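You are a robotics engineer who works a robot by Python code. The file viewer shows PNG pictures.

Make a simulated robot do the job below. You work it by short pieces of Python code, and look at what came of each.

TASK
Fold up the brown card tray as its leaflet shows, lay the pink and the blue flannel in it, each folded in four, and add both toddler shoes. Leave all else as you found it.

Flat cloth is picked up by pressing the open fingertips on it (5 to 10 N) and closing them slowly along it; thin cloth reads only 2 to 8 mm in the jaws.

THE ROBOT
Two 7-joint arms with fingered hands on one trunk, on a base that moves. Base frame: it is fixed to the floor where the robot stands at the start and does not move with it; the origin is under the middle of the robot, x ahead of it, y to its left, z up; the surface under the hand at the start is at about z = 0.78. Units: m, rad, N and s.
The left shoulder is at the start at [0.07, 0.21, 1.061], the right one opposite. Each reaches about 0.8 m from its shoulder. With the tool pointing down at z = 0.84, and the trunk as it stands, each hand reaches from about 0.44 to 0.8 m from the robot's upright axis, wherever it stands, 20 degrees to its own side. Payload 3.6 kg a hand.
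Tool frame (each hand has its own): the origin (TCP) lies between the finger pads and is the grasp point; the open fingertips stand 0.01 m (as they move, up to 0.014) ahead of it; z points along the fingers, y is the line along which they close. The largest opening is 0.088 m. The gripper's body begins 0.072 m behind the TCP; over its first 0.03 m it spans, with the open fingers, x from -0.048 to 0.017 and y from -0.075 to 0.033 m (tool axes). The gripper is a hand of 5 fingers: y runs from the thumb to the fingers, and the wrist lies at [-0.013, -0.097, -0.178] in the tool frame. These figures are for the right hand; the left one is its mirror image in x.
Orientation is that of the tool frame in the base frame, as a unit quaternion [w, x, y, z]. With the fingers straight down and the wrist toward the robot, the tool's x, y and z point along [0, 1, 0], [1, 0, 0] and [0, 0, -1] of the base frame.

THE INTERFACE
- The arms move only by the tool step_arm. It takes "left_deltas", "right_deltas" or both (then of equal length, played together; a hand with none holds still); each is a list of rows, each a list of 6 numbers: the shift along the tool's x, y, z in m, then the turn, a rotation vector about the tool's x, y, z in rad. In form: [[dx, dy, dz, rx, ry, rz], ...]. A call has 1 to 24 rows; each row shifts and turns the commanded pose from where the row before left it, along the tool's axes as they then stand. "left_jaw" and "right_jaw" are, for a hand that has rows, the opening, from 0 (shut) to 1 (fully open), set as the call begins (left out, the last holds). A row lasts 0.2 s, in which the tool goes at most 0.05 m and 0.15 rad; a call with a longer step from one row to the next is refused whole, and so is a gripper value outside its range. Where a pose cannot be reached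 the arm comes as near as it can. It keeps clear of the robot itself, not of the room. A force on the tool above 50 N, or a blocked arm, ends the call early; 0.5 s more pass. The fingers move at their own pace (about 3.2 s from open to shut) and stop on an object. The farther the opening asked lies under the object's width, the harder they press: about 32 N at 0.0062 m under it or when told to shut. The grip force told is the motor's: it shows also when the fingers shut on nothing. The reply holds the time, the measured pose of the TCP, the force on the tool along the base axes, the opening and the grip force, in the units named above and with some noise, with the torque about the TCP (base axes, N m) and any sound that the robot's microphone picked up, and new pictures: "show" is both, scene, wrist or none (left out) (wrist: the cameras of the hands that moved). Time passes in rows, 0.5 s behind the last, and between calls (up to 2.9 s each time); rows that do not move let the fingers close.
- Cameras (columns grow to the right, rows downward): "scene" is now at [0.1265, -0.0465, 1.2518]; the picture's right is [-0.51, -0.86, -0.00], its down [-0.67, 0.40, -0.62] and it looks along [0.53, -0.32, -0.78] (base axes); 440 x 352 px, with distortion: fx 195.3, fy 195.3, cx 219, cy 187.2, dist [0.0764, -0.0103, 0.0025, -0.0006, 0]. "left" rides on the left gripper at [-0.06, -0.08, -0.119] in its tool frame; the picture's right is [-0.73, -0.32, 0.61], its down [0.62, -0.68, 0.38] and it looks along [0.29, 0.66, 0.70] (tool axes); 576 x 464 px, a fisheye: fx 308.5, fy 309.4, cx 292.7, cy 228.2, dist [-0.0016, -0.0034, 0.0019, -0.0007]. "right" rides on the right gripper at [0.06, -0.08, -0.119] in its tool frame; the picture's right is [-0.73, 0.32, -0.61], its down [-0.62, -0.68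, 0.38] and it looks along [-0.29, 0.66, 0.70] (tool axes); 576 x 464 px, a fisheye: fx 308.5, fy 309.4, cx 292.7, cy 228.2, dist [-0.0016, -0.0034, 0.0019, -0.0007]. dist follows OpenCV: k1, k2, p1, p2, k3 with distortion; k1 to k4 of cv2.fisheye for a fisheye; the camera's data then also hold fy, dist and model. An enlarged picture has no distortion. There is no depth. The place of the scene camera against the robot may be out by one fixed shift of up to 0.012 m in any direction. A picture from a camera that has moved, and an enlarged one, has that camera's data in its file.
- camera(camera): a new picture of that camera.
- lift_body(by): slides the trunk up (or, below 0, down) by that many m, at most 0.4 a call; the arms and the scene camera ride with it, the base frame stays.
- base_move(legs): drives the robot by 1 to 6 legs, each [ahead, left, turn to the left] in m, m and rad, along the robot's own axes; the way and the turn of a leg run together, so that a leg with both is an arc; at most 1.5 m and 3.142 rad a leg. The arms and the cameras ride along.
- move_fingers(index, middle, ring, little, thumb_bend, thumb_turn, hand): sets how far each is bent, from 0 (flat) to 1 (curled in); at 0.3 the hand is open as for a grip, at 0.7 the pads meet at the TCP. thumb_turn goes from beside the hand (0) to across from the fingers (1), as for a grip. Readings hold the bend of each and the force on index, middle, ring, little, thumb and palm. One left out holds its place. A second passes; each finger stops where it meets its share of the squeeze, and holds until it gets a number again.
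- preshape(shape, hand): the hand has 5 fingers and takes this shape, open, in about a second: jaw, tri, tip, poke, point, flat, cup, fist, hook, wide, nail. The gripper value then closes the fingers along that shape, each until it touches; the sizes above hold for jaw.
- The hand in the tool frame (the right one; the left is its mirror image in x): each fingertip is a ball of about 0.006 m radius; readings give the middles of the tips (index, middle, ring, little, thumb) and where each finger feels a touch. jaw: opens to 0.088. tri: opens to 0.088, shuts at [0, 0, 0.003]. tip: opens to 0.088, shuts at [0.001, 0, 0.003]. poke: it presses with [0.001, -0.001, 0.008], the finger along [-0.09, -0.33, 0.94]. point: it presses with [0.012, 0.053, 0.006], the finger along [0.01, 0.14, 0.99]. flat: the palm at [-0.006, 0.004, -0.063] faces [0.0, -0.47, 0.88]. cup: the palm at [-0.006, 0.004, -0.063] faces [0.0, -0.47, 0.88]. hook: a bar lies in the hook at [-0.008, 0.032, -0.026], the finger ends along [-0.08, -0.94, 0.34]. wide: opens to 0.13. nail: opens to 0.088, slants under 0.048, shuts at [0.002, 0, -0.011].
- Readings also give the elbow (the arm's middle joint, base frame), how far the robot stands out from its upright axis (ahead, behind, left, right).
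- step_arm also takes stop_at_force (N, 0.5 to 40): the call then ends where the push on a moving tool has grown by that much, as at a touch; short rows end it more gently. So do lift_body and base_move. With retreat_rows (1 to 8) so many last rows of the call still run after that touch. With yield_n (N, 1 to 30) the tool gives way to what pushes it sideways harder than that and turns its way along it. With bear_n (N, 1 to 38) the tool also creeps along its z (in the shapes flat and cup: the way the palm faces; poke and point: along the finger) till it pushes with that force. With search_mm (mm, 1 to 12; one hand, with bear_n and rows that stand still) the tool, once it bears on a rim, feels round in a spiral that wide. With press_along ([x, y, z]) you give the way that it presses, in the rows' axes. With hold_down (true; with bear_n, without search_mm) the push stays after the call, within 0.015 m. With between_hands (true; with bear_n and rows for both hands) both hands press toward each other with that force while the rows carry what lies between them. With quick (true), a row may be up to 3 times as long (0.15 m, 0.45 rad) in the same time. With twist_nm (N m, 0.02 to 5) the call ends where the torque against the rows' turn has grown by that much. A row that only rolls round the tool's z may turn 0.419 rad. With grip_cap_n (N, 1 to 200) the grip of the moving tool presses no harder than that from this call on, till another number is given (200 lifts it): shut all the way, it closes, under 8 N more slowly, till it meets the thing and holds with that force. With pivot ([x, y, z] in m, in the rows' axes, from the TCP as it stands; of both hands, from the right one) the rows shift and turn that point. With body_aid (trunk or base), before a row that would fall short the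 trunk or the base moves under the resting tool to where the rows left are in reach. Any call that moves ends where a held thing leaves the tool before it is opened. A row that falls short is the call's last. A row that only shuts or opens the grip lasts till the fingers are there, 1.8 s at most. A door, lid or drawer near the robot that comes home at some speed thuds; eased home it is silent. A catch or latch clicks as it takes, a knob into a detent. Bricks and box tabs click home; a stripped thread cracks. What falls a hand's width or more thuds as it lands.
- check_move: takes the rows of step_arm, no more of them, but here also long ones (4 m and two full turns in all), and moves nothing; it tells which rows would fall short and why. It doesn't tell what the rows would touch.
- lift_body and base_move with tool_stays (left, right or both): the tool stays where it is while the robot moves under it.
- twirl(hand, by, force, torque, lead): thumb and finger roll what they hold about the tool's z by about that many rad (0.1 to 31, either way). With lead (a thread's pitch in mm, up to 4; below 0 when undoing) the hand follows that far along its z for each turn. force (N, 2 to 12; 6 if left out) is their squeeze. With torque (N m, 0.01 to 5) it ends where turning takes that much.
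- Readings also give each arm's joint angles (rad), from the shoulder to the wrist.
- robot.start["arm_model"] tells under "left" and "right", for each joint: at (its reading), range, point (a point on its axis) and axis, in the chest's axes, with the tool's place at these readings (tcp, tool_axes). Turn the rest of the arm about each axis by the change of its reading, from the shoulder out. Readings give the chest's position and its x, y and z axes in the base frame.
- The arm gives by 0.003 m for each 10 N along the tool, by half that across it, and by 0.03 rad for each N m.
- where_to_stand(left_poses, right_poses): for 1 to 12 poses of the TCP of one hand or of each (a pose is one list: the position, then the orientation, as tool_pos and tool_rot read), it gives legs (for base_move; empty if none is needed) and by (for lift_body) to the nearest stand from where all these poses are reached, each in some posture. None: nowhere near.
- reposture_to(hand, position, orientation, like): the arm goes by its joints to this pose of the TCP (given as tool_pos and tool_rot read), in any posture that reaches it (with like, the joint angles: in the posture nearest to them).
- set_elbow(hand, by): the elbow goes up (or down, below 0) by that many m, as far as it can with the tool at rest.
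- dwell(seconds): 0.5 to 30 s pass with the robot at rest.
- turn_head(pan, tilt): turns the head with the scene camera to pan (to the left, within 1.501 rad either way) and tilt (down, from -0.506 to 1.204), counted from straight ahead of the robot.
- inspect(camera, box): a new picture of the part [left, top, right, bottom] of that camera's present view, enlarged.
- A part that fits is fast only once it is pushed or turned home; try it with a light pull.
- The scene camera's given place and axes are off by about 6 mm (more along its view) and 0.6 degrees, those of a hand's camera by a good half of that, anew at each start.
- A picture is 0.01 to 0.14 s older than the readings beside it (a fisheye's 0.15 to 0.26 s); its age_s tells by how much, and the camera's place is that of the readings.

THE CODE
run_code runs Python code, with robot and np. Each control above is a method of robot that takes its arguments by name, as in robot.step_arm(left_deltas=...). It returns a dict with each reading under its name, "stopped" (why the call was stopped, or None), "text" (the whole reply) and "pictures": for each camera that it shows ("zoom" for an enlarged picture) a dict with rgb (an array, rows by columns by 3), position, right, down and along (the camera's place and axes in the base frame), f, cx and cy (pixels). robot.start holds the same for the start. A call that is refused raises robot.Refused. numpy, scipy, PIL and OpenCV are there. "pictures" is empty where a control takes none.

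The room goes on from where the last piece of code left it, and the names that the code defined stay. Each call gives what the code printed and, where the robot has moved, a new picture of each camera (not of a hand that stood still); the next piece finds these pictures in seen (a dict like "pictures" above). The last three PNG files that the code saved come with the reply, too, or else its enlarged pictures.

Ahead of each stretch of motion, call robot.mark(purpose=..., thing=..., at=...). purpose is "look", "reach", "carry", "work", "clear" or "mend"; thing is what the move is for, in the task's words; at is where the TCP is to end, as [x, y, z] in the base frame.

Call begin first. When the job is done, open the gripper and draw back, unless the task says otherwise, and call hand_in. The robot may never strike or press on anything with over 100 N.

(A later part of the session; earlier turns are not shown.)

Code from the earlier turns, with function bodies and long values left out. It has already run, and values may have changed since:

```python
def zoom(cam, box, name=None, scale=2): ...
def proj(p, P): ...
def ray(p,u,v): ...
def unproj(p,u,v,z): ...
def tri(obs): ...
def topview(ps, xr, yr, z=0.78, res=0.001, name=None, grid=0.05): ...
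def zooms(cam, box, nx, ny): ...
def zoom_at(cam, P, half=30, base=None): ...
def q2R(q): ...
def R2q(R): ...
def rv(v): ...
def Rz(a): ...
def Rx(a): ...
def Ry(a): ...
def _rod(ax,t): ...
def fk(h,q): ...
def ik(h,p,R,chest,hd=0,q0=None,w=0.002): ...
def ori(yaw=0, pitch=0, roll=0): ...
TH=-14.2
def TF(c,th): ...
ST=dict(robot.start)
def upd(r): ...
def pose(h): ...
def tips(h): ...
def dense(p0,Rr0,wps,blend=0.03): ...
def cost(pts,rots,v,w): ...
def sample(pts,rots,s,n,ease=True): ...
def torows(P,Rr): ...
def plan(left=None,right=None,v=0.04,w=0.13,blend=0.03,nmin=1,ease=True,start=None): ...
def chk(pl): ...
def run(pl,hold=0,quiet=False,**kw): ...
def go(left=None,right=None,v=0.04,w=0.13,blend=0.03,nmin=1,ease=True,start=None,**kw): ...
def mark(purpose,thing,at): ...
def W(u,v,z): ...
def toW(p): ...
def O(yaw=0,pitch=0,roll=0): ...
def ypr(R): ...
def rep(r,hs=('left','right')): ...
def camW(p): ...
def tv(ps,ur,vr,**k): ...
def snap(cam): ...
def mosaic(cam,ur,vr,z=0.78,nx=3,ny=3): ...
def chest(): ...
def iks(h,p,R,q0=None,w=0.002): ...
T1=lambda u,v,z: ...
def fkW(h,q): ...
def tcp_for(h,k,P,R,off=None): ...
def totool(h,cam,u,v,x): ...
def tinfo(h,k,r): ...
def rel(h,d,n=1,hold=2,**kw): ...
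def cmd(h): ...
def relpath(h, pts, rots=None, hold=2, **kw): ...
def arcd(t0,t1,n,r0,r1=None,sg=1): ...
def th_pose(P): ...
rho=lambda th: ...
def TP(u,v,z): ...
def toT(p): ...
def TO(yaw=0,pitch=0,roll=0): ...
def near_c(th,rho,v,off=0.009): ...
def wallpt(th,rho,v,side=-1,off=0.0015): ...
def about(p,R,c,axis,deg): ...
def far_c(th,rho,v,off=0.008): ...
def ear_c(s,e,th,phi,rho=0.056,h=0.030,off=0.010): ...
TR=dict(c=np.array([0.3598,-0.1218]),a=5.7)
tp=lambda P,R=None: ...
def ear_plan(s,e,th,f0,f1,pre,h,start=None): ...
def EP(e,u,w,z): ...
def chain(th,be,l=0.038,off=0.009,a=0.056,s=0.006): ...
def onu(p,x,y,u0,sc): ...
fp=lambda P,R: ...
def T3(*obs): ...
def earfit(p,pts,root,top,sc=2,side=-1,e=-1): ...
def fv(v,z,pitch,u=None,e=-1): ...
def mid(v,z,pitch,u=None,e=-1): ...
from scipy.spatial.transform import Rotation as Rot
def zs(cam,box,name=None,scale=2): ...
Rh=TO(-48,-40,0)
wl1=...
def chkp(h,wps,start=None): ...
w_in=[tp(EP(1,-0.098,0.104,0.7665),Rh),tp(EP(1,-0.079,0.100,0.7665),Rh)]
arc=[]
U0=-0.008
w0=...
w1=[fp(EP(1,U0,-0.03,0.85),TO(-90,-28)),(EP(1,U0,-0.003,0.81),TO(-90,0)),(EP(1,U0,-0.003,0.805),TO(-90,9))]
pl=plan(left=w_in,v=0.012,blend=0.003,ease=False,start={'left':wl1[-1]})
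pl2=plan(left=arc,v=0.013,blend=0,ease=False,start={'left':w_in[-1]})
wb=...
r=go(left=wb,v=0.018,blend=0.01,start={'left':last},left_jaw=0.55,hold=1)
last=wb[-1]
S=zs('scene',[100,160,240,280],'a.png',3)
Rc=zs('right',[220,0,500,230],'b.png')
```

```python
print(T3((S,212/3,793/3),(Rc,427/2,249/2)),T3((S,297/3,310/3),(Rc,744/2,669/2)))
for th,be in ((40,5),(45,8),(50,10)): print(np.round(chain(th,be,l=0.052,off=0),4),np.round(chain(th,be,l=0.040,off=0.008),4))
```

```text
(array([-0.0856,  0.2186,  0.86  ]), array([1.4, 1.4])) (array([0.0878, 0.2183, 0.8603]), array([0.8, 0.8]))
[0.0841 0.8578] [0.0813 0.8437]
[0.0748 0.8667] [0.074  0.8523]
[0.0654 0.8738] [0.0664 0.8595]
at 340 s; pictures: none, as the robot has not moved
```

```python
w1=[fp(EP(1,U0,0.096,0.880),TO(-90,-38)),fp(EP(1,U0,0.097,0.858),TO(-90,-41)),fp(EP(1,U0,0.086,0.848),TO(-90,-42))]
for th,be,pt in ((48,8,-42),(60,13,-40),(72,20,-38),(83,30,-36),(88,45,-34),(89,62,-32),(89,80,-30),(89,96,-27),(89,108,-24)):
    w_,z_=chain(th,be,l=0.040-0.004*(be>60),off=0.008); w1.append(fp(EP(1,U0,w_,z_),TO(-90,pt))); print(th,be,round(w_,4),round(z_,4))
q=chkp('left',w1+[(EP(1,U0,-0.0075,0.8225),TO(-90,-12)),(EP(1,U0,-0.003,0.802),TO(-90,0)),(EP(1,U0,-0.003,0.80),TO(-90,9))],start=last)
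if 'every row' in q['text']:
    mark('work','left inner wall of the tray',w1[-1][0])
    r=go(left=w1,v=0.012,blend=0.003,ease=False,start={'left':last},hold=1); last=w1[-1]
    print(np.round([toT(t) for t in tips('left')],4),ST['left_joint angles'],toW(np.array(ST['left_elbow'])),r['stands out'])
    S=zs('scene',[100,160,240,280],'a.png',3)
    Rc=zs('right',[220,0,500,230],'b.png')
```

```text
48 8 0.0702 0.856
60 13 0.0497 0.8709
72 20 0.0247 0.8805
83 30 -0.0023 0.8825
88 45 -0.0216 0.8773
89 62 -0.0296 0.8666
89 80 -0.0366 0.8564
89 96 -0.04 0.8459
89 108 -0.0406 0.8377
every row is in reach
left 
t 343.9 stopped: None
  left W [0.3394 0.005  0.83  ] ypr [-84.6, -24.2, 0.3] F [-0.4  0.4  4.1] w 0.0481 g 0.1 ff [0.0, 2.8, 0.0, 0.1, 0.0, 0.0]
  >> left joints allow a turn about the tool's z of: [2.618, -0.524]
[[-0.0129  0.0962  0.8396]
 [ 0.0007  0.0968  0.8398]
 [ 0.0151  0.0982  0.8421]
 [ 0.0281  0.0985  0.8531]
 [-0.008   0.1524  0.8154]] [0.176, 1.03, -0.66, 1.792, 2.061, -0.892, -1.511] [0.086  0.2879 1.045 ] [0.47, 0.27, 0.54, 0.41]
at 344 s; pictures: scene, left, a.png, b.png
```

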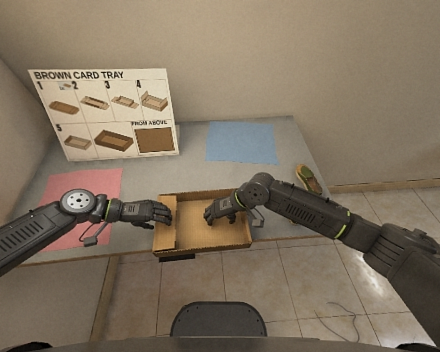

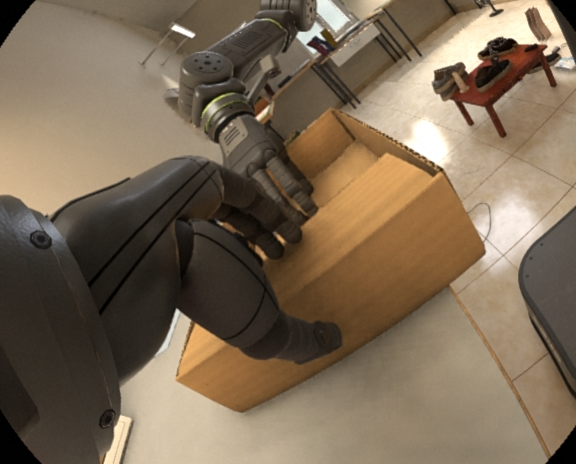

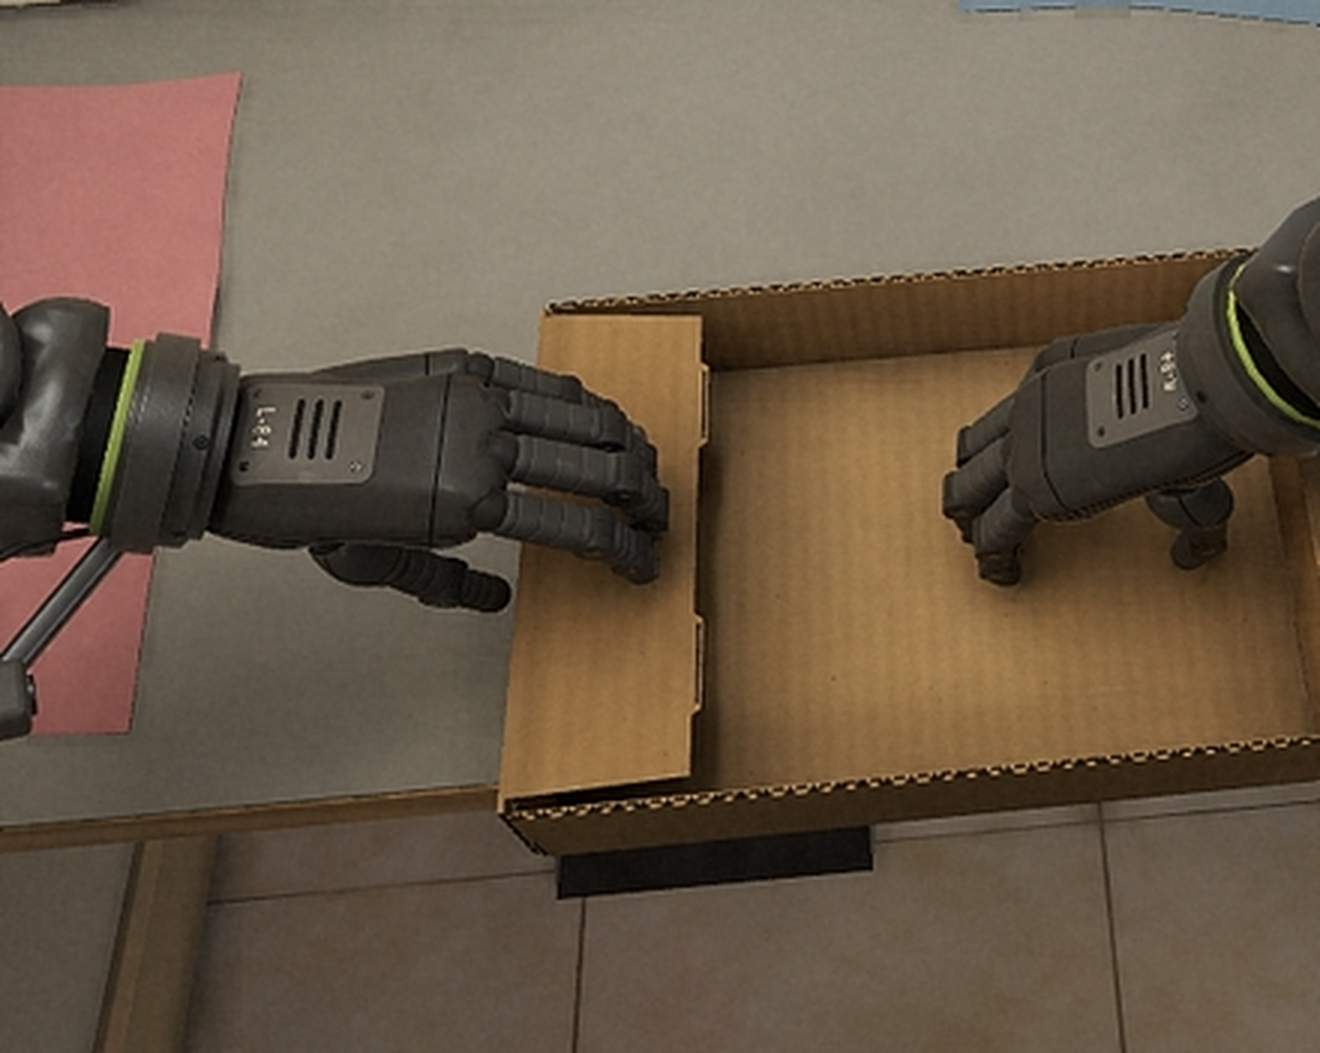

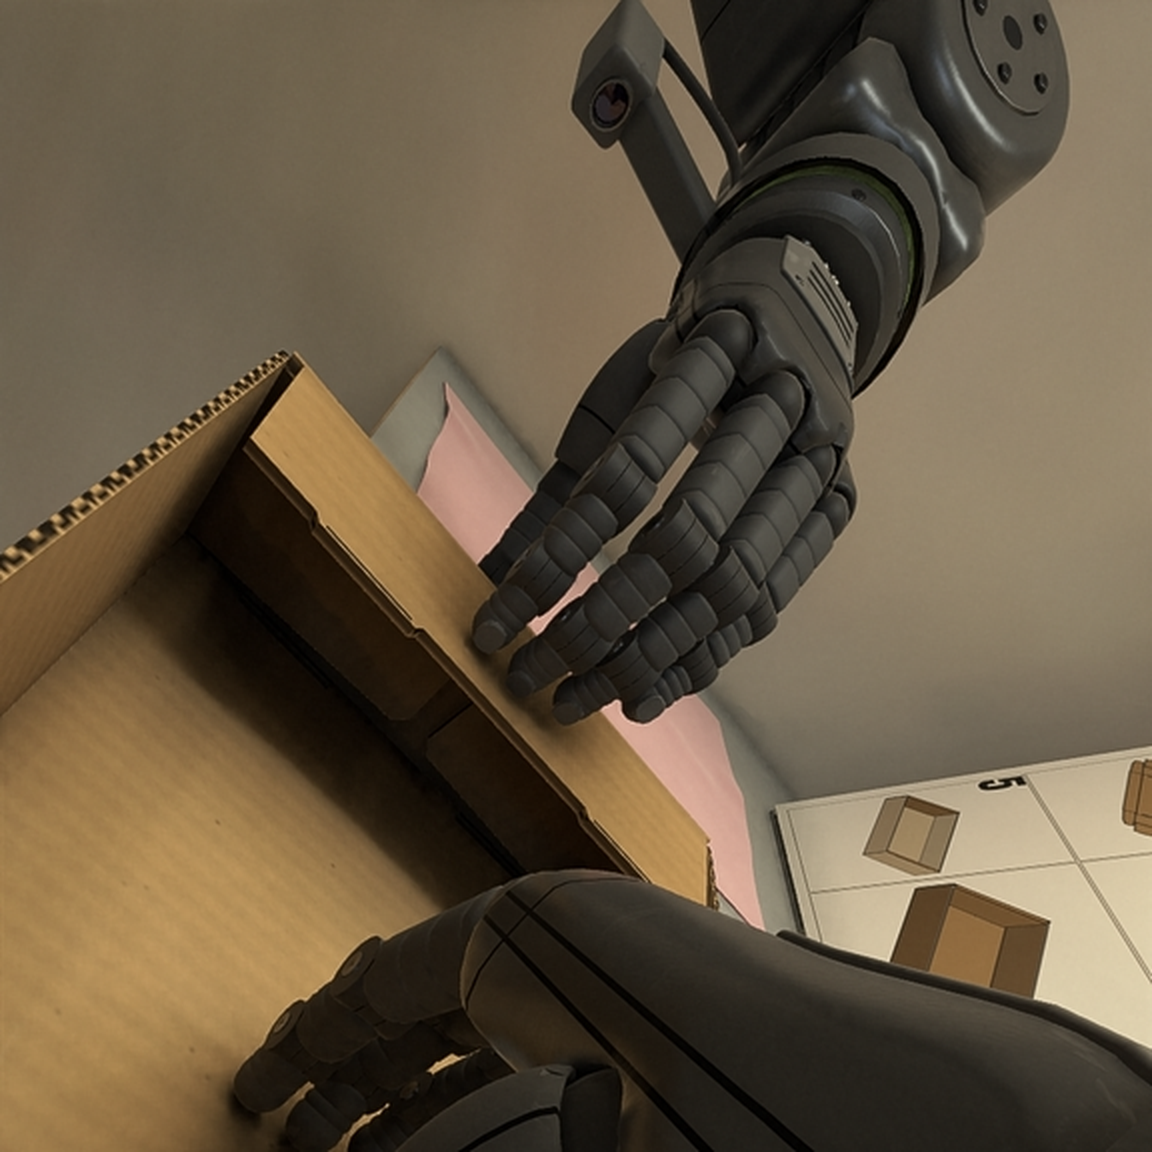

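```python
m=lambda v,z,pt:(TP(U0,v,z),TO(-90,pt))
mark('work','left inner wall of the tray',m(0.1355,0.803,0)[0])
r=go(left=[m(0.1265,0.8185,-12)],v=0.005,w=0.07,start={'left':last},left_jaw=0.37,quiet=True); last=m(0.1265,0.8185,-12)
print(np.round(toW(r['left_ft_force']),1),r['left_finger forces'],r['stopped'])
r=go(left=[m(0.1285,0.809,-6),m(0.132,0.8025,0)],v=0.005,w=0.07,blend=0.004,start={'left':last},left_jaw=0.2,stop_at_force=20); last=m(0.132,0.8025,0)
if not r['stopped']:
    r=go(left=[m(0.1355,0.8035,0)],nmin=3,start={'left':last},left_jaw=0.0,grip_cap_n=200,hold=6); last=m(0.1355,0.8035,0)
print(np.round([toT(t) for t in tips('left')],4))
S=zs('scene',[100,160,240,280],'a.png',3)
Rc=zs('right',[250,30,410,190],'b.png')
```

```text
[-1.1 -1.9  3.9] [2.8, 1.4, 1.0, 0.0, 2.2, 0.0] None
t 347.4 stopped: stopped in row 5 (left hand): the held thing left the tool; the commanded pose is now the measured one
  left W [0.3392 0.0097 0.8044] ypr [-84.1, 0.0, 0.2] F [-1.1 -1.2  1.7] w 0.0246 g 9.6 ff [3.5, 0.9, 0.2, 0.0, 3.7, 0.1]
  >> left joints allow a turn about the tool's z of: [3.316, -2.094] | stopped in row 5 (left hand): the held thing left the tool; the commanded pose is now the measured one
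[[-0.012   0.1109  0.8012]
 [ 0.0021  0.11    0.802 ]
 [ 0.0156  0.1105  0.8044]
 [ 0.0273  0.1125  0.8143]
 [-0.0087  0.1433  0.8029]]
at 347 s; pictures: scene, left, a.png, b.png
```

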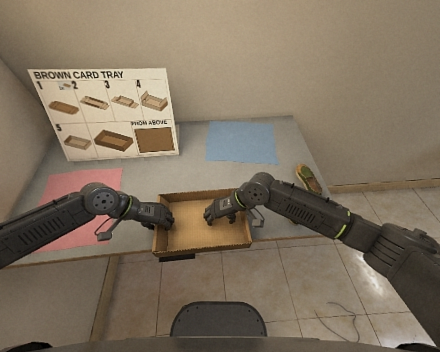

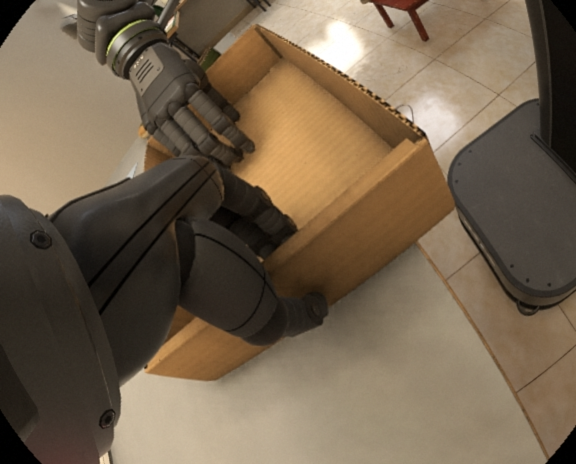

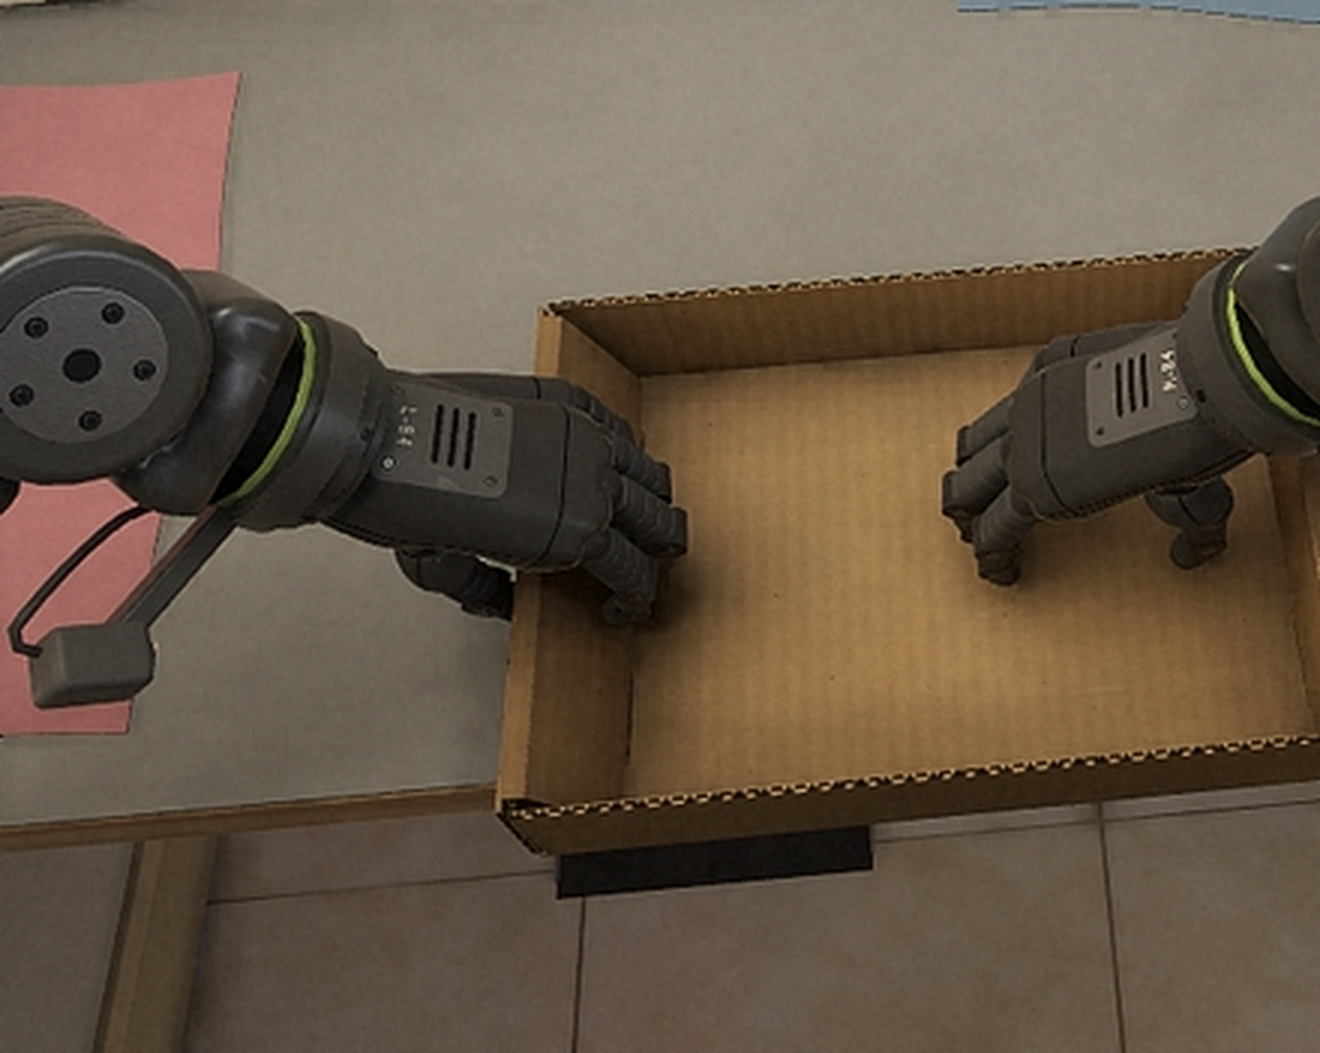

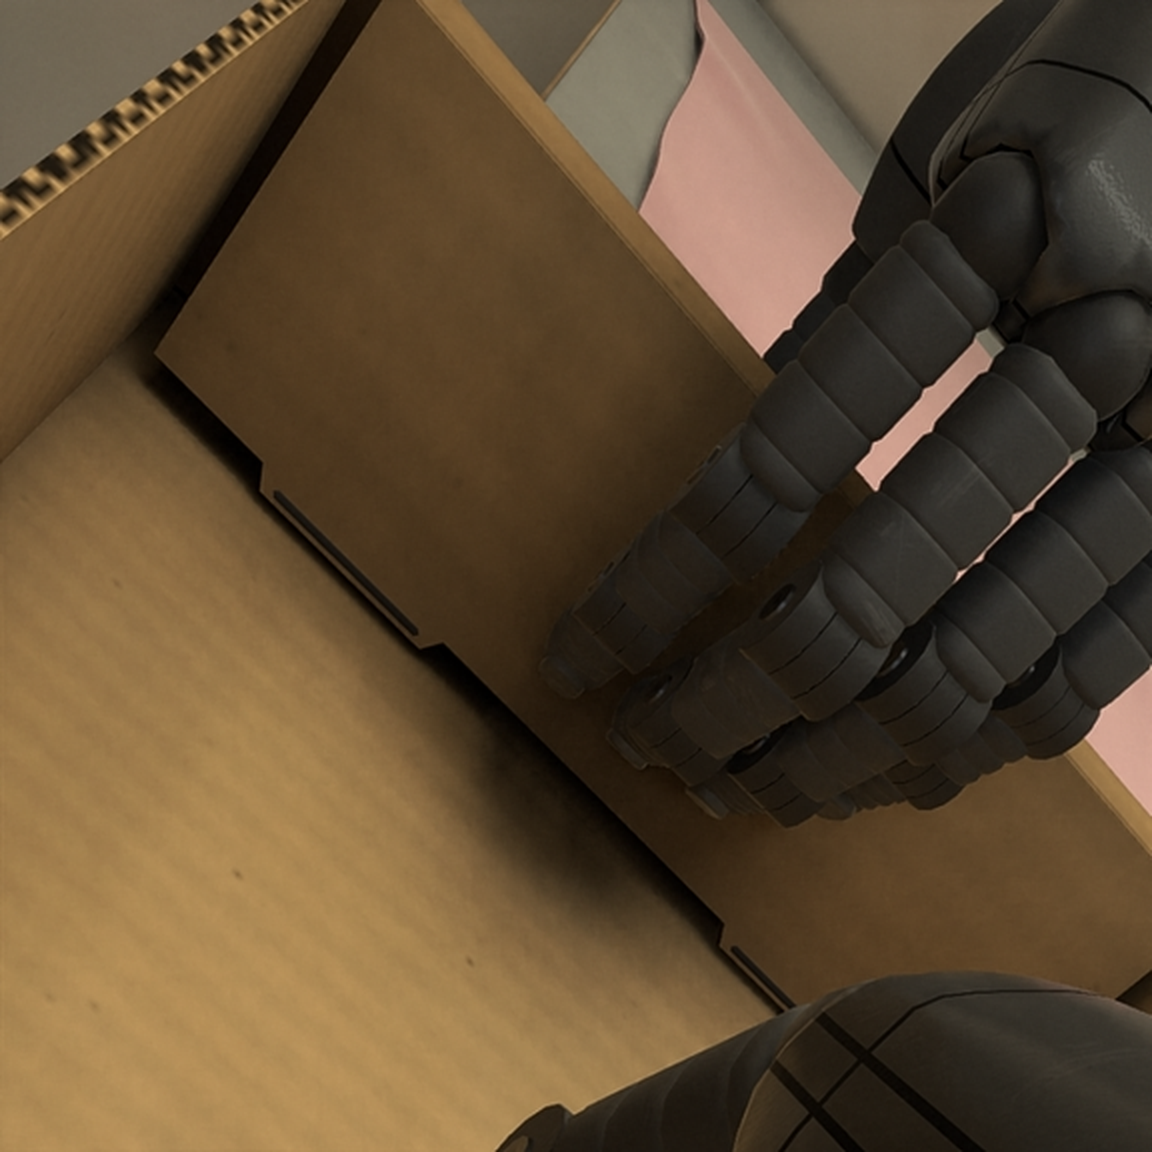

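```python
last=m(0.134,0.8045,0)
r=go(left=[last],nmin=4,left_jaw=0.0,grip_cap_n=200,hold=8)
print(np.round([toT(t) for t in tips('left')],4))
Rc=zs('right',[250,30,410,190],'b.png')
```

```text
t 350.5 stopped: None
  left W [0.3385 0.014  0.8045] ypr [-84.2, -0.2, 0.2] F [ 1.2 -2.   0.9] w 0.0162 g 31.9 ff [15.3, 5.6, 2.8, 1.0, 23.5, 0.0]
  >> left joints allow a turn about the tool's z of: [3.142, -2.094]
[[-0.015   0.1196  0.8017]
 [ 0.0021  0.1183  0.8026]
 [ 0.0144  0.12    0.8043]
 [ 0.0276  0.1218  0.816 ]
 [-0.0098  0.1425  0.8031]]
at 351 s; pictures: scene, left, b.png
```

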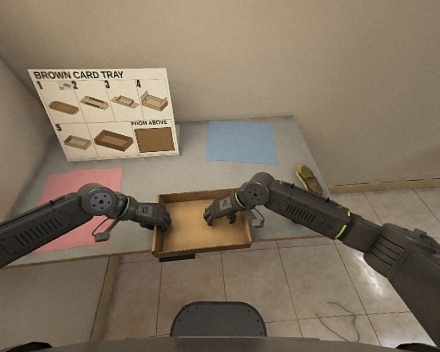

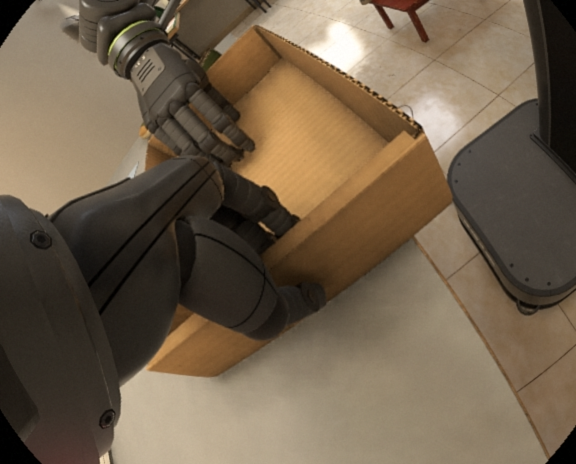

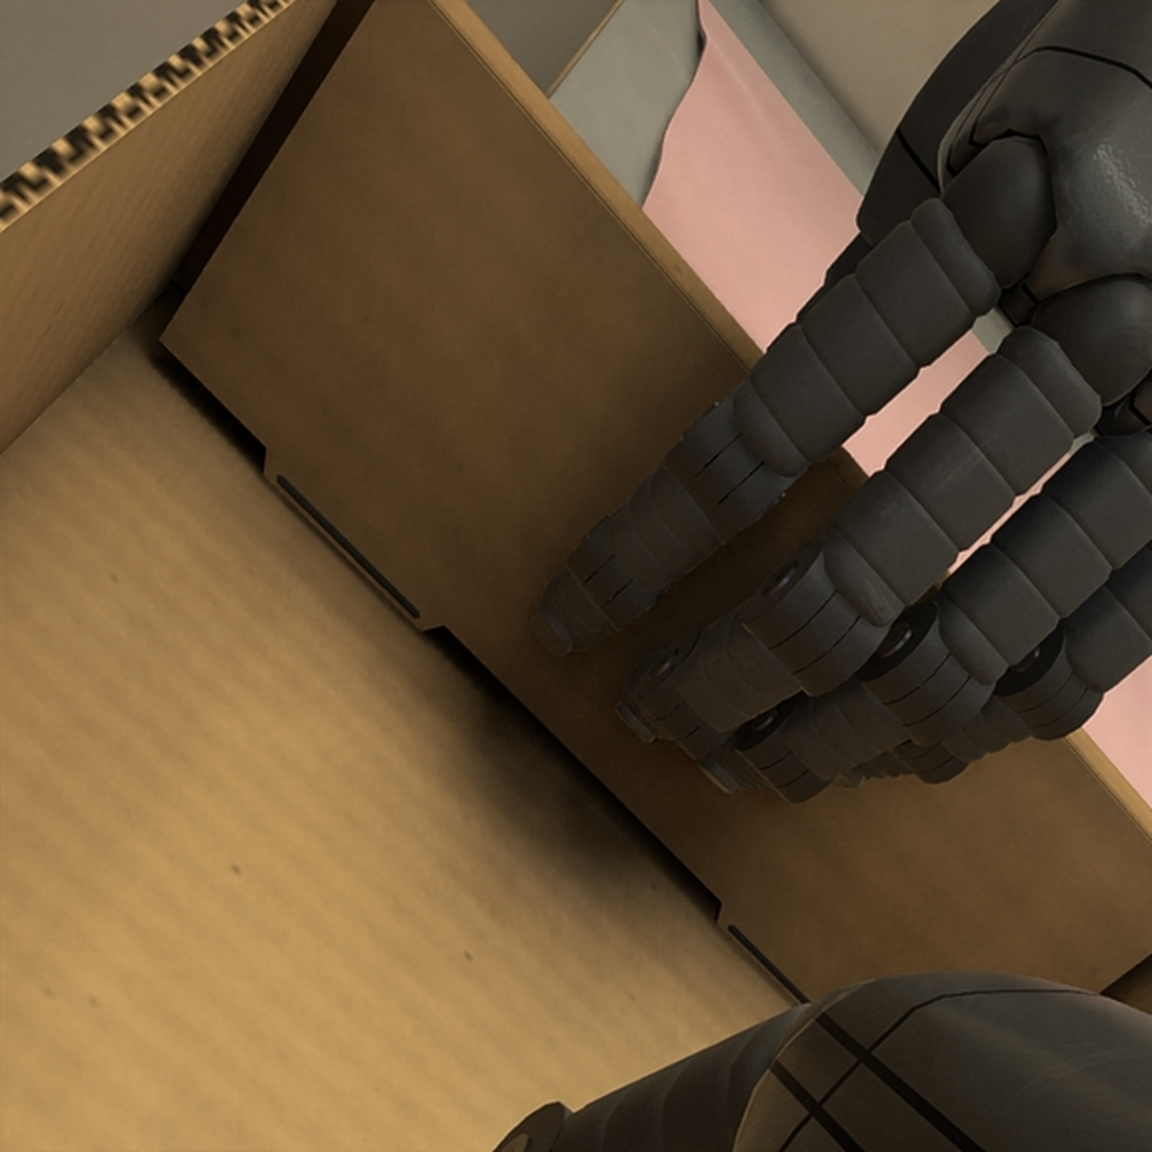

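```python
for i in range(5):
    r=upd(robot.dwell(seconds=1.5)); print(r['time'],r['left_width'],np.round(toW(r['left_ft_force']),1),[l for l in r['text'].split('\n') if 'heard' in l])
    if r['left_width']<0.0098: break
print(np.round([toT(t) for t in tips('left')],4))
Rc=zs('right',[250,30,410,190],'b.png')
```

```text
352.4 0.0112 [-2.5  2.2 -0.1] []
353.9 0.0108 [-2.7  2.2 -0.4] []
355.4 0.0107 [-2.7  2.1  0. ] []
356.9 0.0106 [-2.8  1.7 -0.1] []
358.4 0.0086 [-3.7  1.7  0.6] []
[[-0.0149  0.1255  0.8013]
 [-0.0001  0.1252  0.802 ]
 [ 0.0147  0.1251  0.8052]
 [ 0.0269  0.1255  0.8149]
 [-0.0095  0.1414  0.803 ]]
at 358 s; pictures: scene, left, b.png
```

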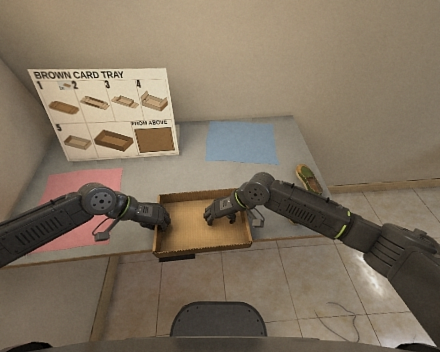

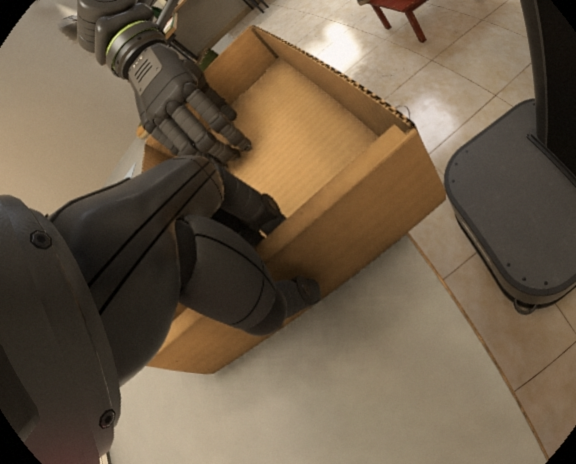

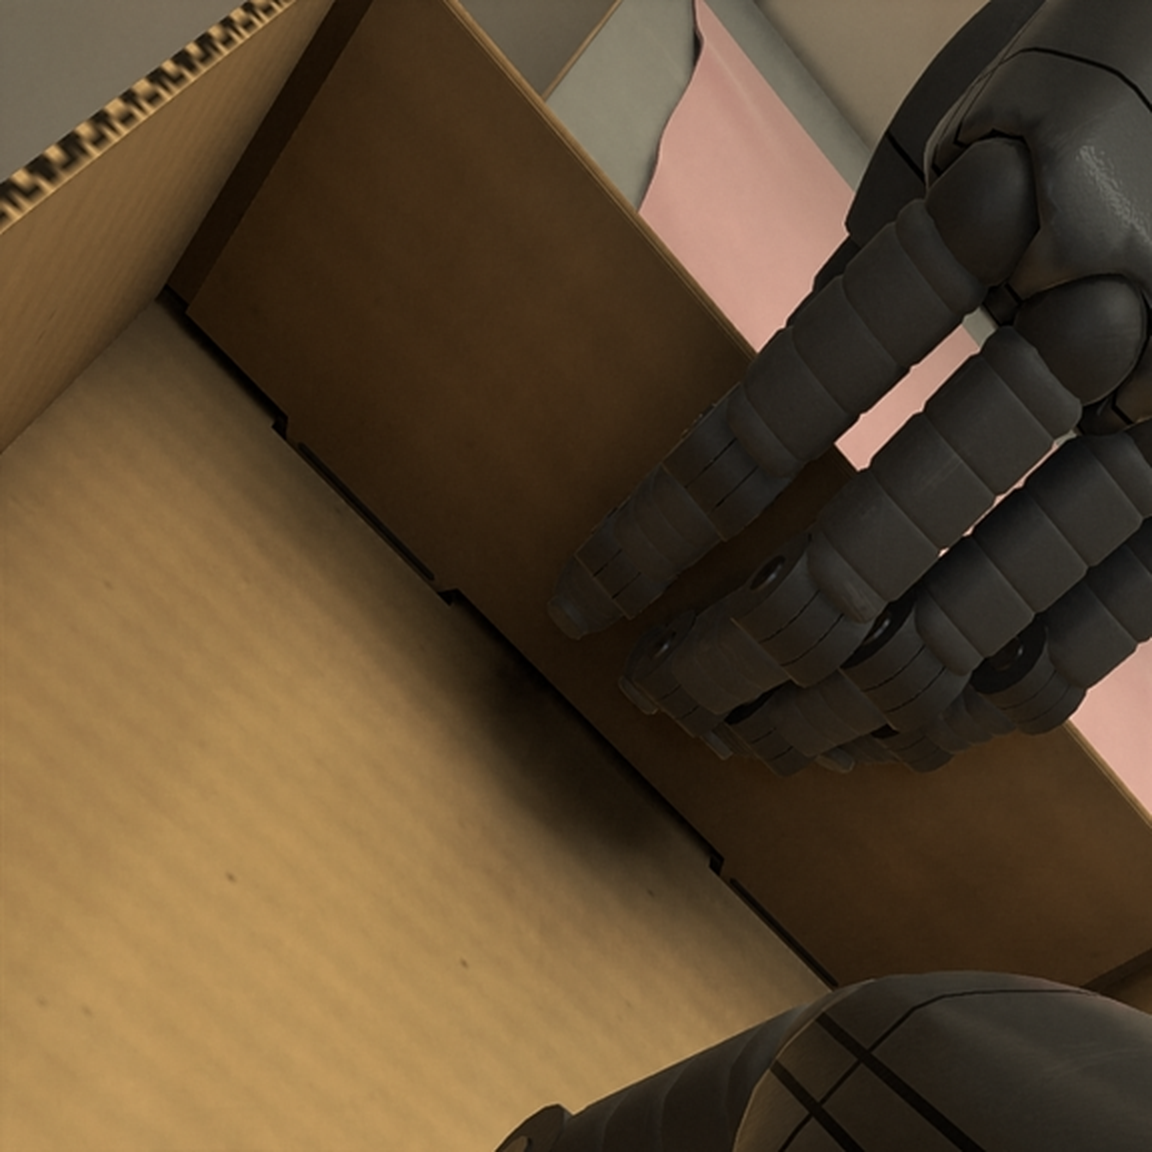

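```python
p,R=pose('left')
mark('work','left inner wall of the tray',p-np.array([0,0,0.004]))
w_=Rot.from_matrix(R.T@TO(-90,9)).as_rotvec()
row=[0,0,0]+[float(x) for x in w_/6]
r=run({'left':[[0.]*6]*3+[row]*6},hold=5,bear_n=32)
print(np.round([toT(t) for t in tips('left')],4))
Rc=zs('right',[250,30,410,190],'b.png')
rep(r,('right',))
```

```text
t 361.6 stopped: None
  left W [0.338 0.013 0.799] ypr [-84.1, 8.7, 0.7] F [-1.9  3.4 32.6] w 0.011 g 31.7 ff [18.2, 7.5, 2.0, 0.0, 32.0, 0.0]
  >> left joints allow a turn about the tool's z of: [3.142, -1.571] | heard: click, click
[[-0.0133  0.1264  0.7968]
 [ 0.0007  0.1243  0.7968]
 [ 0.0152  0.125   0.7998]
 [ 0.0271  0.1231  0.8093]
 [-0.0089  0.1411  0.7992]]
t 361.6 stopped: None
  right W [ 0.3632 -0.1798  0.7923] ypr [91.8, -0.3, -0.4] F [ 1.6  0.1 19.1] w 0.0564 g 1.1 ff [6.7, 3.2, 0.0, 0.1, 9.2, 0.0]
  >> left joints allow a turn about the tool's z of: [3.142, -1.571] | heard: click, click
at 362 s; pictures: scene, left, b.png
```

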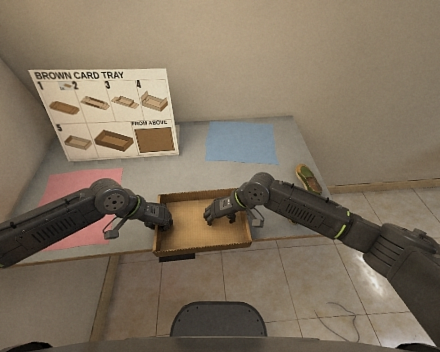

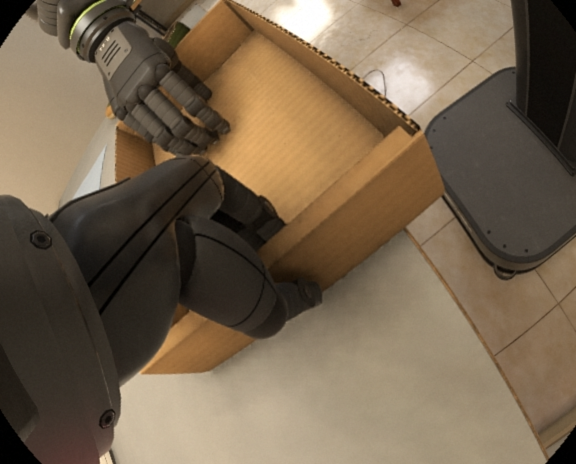

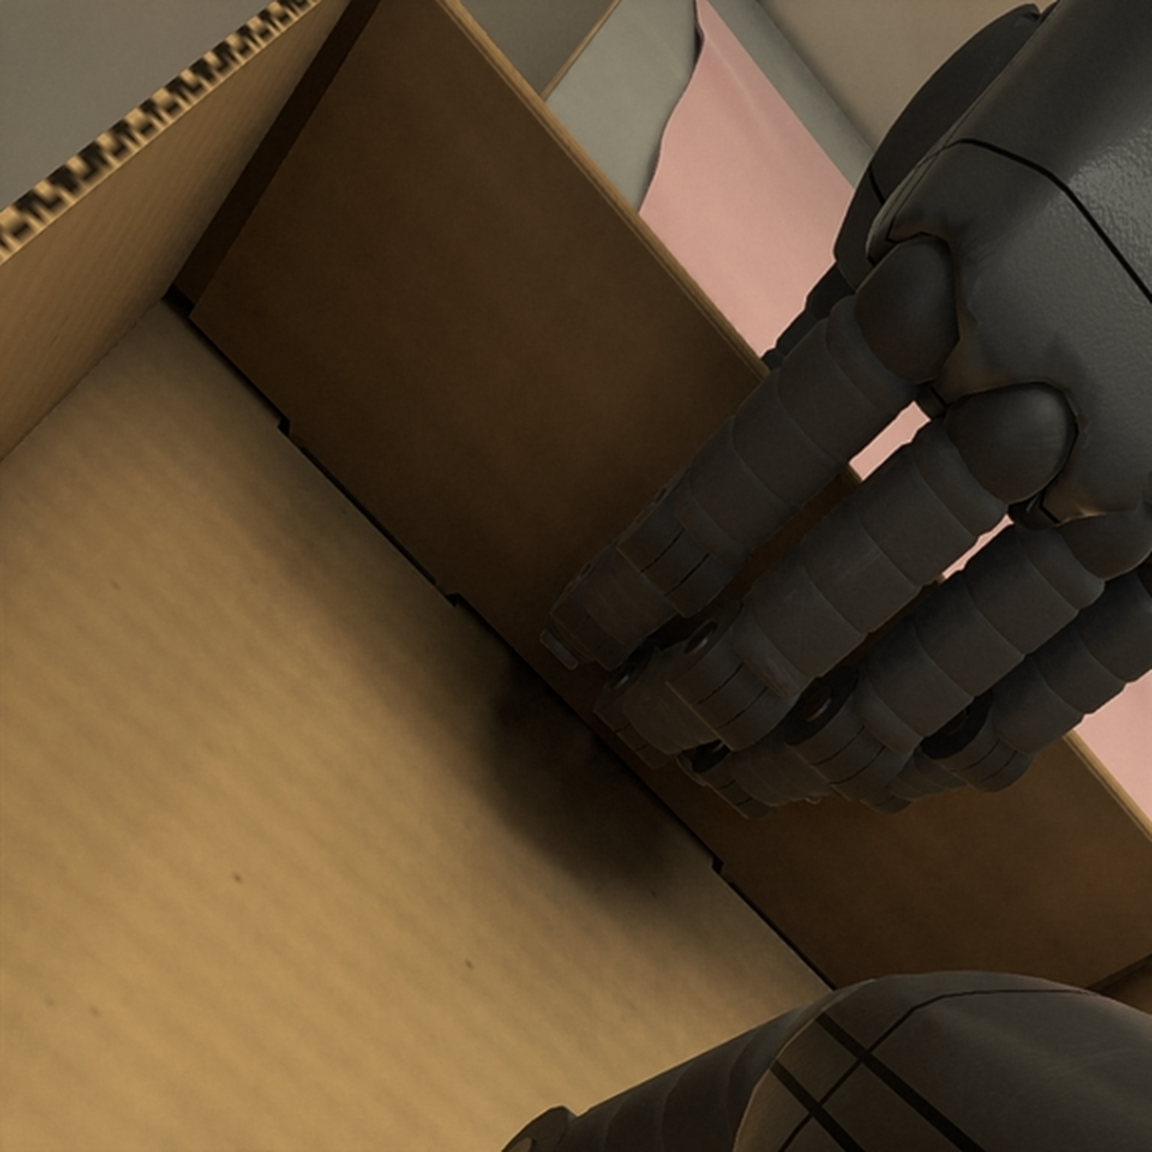

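```python
def evalstand(ax,hdF,zc,poses,verbose=True):
    c=TP(ax[0],ax[1],zc); hd=np.radians(hdF+TR['a']+TH); out=[]
    q0={'left':None,'right':None}
    for h,(p,R) in poses:
        q,e,mg,pts=ik(h,p,R,c,hd,q0[h]); q0[h]=q
        S_=pts[1]; E=pts[3]; Wr=pts[5]; a=(Wr-S_); L=np.linalg.norm(a); a/=L; C=S_+a*((E-S_)@a); rr=np.linalg.norm(E-C)
        vdir=TP(0,1,0)-TP(0,0,0); mx=toT(C)[1]+rr*np.sqrt(1-(a@vdir)**2)
        out.append((e,mg,L,mx))
        if verbose: print(h[0],np.round(toT(p),3),ypr(R),'e %.4f mg %.2f L %.3f elbow'%(e,mg,L),np.round(toT(E),2),'maxv %.2f'%mx,np.round(q,1))
    return np.array(out)
P=lambda u,v,z,y=0,pt=0,ro=0:(TP(u,v,z),TO(y,pt,ro))
pinkposes=[('left',P(0.115,0.51,0.79,5)),('left',P(0.115,0.49,0.95,5,-10)),('left',P(0.18,0.37,0.92,0,-15)),('left',P(0.04,0.37,0.80,0,-30)),
 ('right',P(0.115,0.33,0.79,10)),('right',P(0.115,0.31,0.95,10,-10)),('right',P(0.18,0.19,0.92,5,-15)),('right',P(0.04,0.19,0.80,5,-30)),
 ('right',P(0.10,0.28,0.79,90)),('right',P(0.10,0.28,0.98,90)),('right',P(0.07,0.03,0.92,90)),('right',P(0.07,-0.07,0.80,90,-25))]
for ax,hd,zc in [((-0.365,0.0),25,1.13),((-0.37,0.03),20,1.15)]:
    print(ax,hd,zc); evalstand(ax,hd,zc,pinkposes)
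print(toT(np.array([*ST['robot x, y, heading'][:2],0])))
```

```text
(-0.365, 0.0) 25 1.13
l [0.115 0.51  0.79 ] [10.7, -0.0, 0.0] e 0.0000 mg 0.64 L 0.483 elbow [-0.27  0.5   1.02] maxv 0.51 [ 0.6  1.1 -0.8  1.5  1.1 -0.8  0.2]
l [0.115 0.49  0.95 ] [10.7, -10.0, 0.0] e 0.0000 mg 0.60 L 0.419 elbow [-0.3   0.53  1.11] maxv 0.53 [ 1.1  1.4 -1.1  1.8  1.2 -0.8  0.4]
l [0.18 0.37 0.92] [5.7, -15.0, 0.0] e 0.0000 mg 0.60 L 0.409 elbow [-0.23  0.5   1.08] maxv 0.51 [ 1.2  1.1 -1.3  1.8  0.8 -0.8  0.8]
l [0.04 0.37 0.8 ] [5.7, -30.0, 0.0] e 0.0000 mg 0.38 L 0.340 elbow [-0.36  0.51  1.04] maxv 0.53 [-0.1  1.3 -0.6  2.1 -0.5 -0.6  1.7]
r [0.115 0.33  0.79 ] [15.7, -0.0, 0.0] e 0.0236 mg 0.00 L 0.568 elbow [-0.05 -0.01  1.02] maxv 0.10 [ 1.1 -0.4 -1.6  0.9  0.5 -1.2  1.4]
r [0.115 0.31  0.95 ] [15.7, -10.0, 0.0] e 0.0001 mg 0.00 L 0.538 elbow [-0.02 -0.01  1.17] maxv 0.11 [ 1.7 -0.4 -1.8  1.1  1.  -1.3  1.7]
r [0.18 0.19 0.92] [10.7, -15.0, 0.0] e 0.0000 mg 0.19 L 0.479 elbow [ 0.02 -0.1   1.2 ] maxv 0.11 [ 1.8 -0.1 -2.1  1.5  0.9 -1.2  1.9]
r [0.04 0.19 0.8 ] [10.7, -30.0, 0.0] e 0.0328 mg 0.00 L 0.430 elbow [-0.02 -0.02  1.16] maxv 0.11 [ 1.7 -0.4 -2.4  1.7  0.7 -1.4  2.6]
r [0.1  0.28 0.79] [95.7, -0.0, 0.0] e 0.0001 mg 0.25 L 0.560 elbow [ 0.01 -0.08  1.05] maxv 0.08 [ 1.3 -0.2 -1.7  0.9 -1.4  0.7  2.7]
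r [0.1  0.28 0.98] [95.7, -0.0, 0.0] e 0.0000 mg 0.25 L 0.536 elbow [ 0.01 -0.09  1.21] maxv 0.10 [ 1.9 -0.1 -1.9  1.1 -0.9  0.7  2.8]
r [0.07 0.03 0.92] [95.7, -0.0, 0.0] e 0.0000 mg 0.11 L 0.373 elbow [ 0.   -0.34  1.15] maxv 0.09 [ 1.7  0.8 -1.8  2.  -1.4  0.8  2.9]
r [ 0.07 -0.07  0.8 ] [95.7, -25.0, 0.0] e 0.0000 mg 0.67 L 0.409 elbow [-0.1  -0.43  1.02] maxv 0.00 [ 0.8  1.1 -1.3  1.8 -0.9  0.6  1.7]
(-0.37, 0.03) 20 1.15
l [0.115 0.51  0.79 ] [10.7, -0.0, 0.0] e 0.0000 mg 0.64 L 0.476 elbow [-0.27  0.53  1.03] maxv 0.54 [ 0.6  1.1 -0.8  1.5  1.  -0.8  0.3]
l [0.115 0.49  0.95 ] [10.7, -10.0, 0.0] e 0.0000 mg 0.61 L 0.405 elbow [-0.3   0.55  1.12] maxv 0.56 [ 1.1  1.4 -1.2  1.9  1.1 -0.8  0.6]
l [0.18 0.37 0.92] [5.7, -15.0, 0.0] e 0.0000 mg 0.58 L 0.406 elbow [-0.21  0.53  1.09] maxv 0.53 [ 1.1  1.1 -1.3  1.9  0.7 -0.8  0.9]
l [0.04 0.37 0.8 ] [5.7, -30.0, 0.0] e 0.0000 mg 0.39 L 0.344 elbow [-0.36  0.53  1.02] maxv 0.55 [-0.1  1.2 -0.7  2.1 -0.5 -0.6  1.6]
r [0.115 0.33  0.79 ] [15.7, -0.0, 0.0] e 0.0063 mg 0.00 L 0.573 elbow [-0.05  0.02  1.03] maxv 0.12 [ 1.1 -0.4 -1.6  0.8  0.5 -1.2  1.4]
r [0.115 0.31  0.95 ] [15.7, -10.0, 0.0] e 0.0000 mg 0.07 L 0.516 elbow [-0.02 -0.    1.2 ] maxv 0.14 [ 1.8 -0.3 -2.   1.3  1.1 -1.2  1.8]
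r [0.18 0.19 0.92] [10.7, -15.0, 0.0] e 0.0000 mg 0.20 L 0.463 elbow [ 0.02 -0.09  1.21] maxv 0.14 [ 1.8 -0.  -2.1  1.6  0.8 -1.2  2. ]
r [0.04 0.19 0.8 ] [10.7, -30.0, 0.0] e 0.0296 mg 0.00 L 0.422 elbow [-0.02  0.01  1.17] maxv 0.14 [ 1.7 -0.4 -2.5  1.8  0.7 -1.4  2.7]
r [0.1  0.28 0.79] [95.7, -0.0, 0.0] e 0.0001 mg 0.31 L 0.550 elbow [ 0.01 -0.07  1.06] maxv 0.11 [ 1.3 -0.1 -1.8  1.  -1.4  0.6  2.7]
r [0.1  0.28 0.98] [95.7, -0.0, 0.0] e 0.0000 mg 0.29 L 0.519 elbow [ 0.01 -0.08  1.23] maxv 0.13 [ 1.9 -0.  -2.   1.3 -0.8  0.7  2.7]
r [0.07 0.03 0.92] [95.7, -0.0, 0.0] e 0.0000 mg 0.20 L 0.371 elbow [-0.02 -0.34  1.14] maxv 0.11 [ 1.5  0.8 -1.7  2.  -1.4  0.8  2.8]
r [ 0.07 -0.07  0.8 ] [95.7, -25.0, 0.0] e 0.0000 mg 0.72 L 0.427 elbow [-0.12 -0.41  1.04] maxv 0.01 [ 0.7  1.1 -1.3  1.8 -0.8  0.7  1.6]
[-0.3945 -0.0185  0.    ]
at 362 s; pictures: none, as the robot has not moved
```

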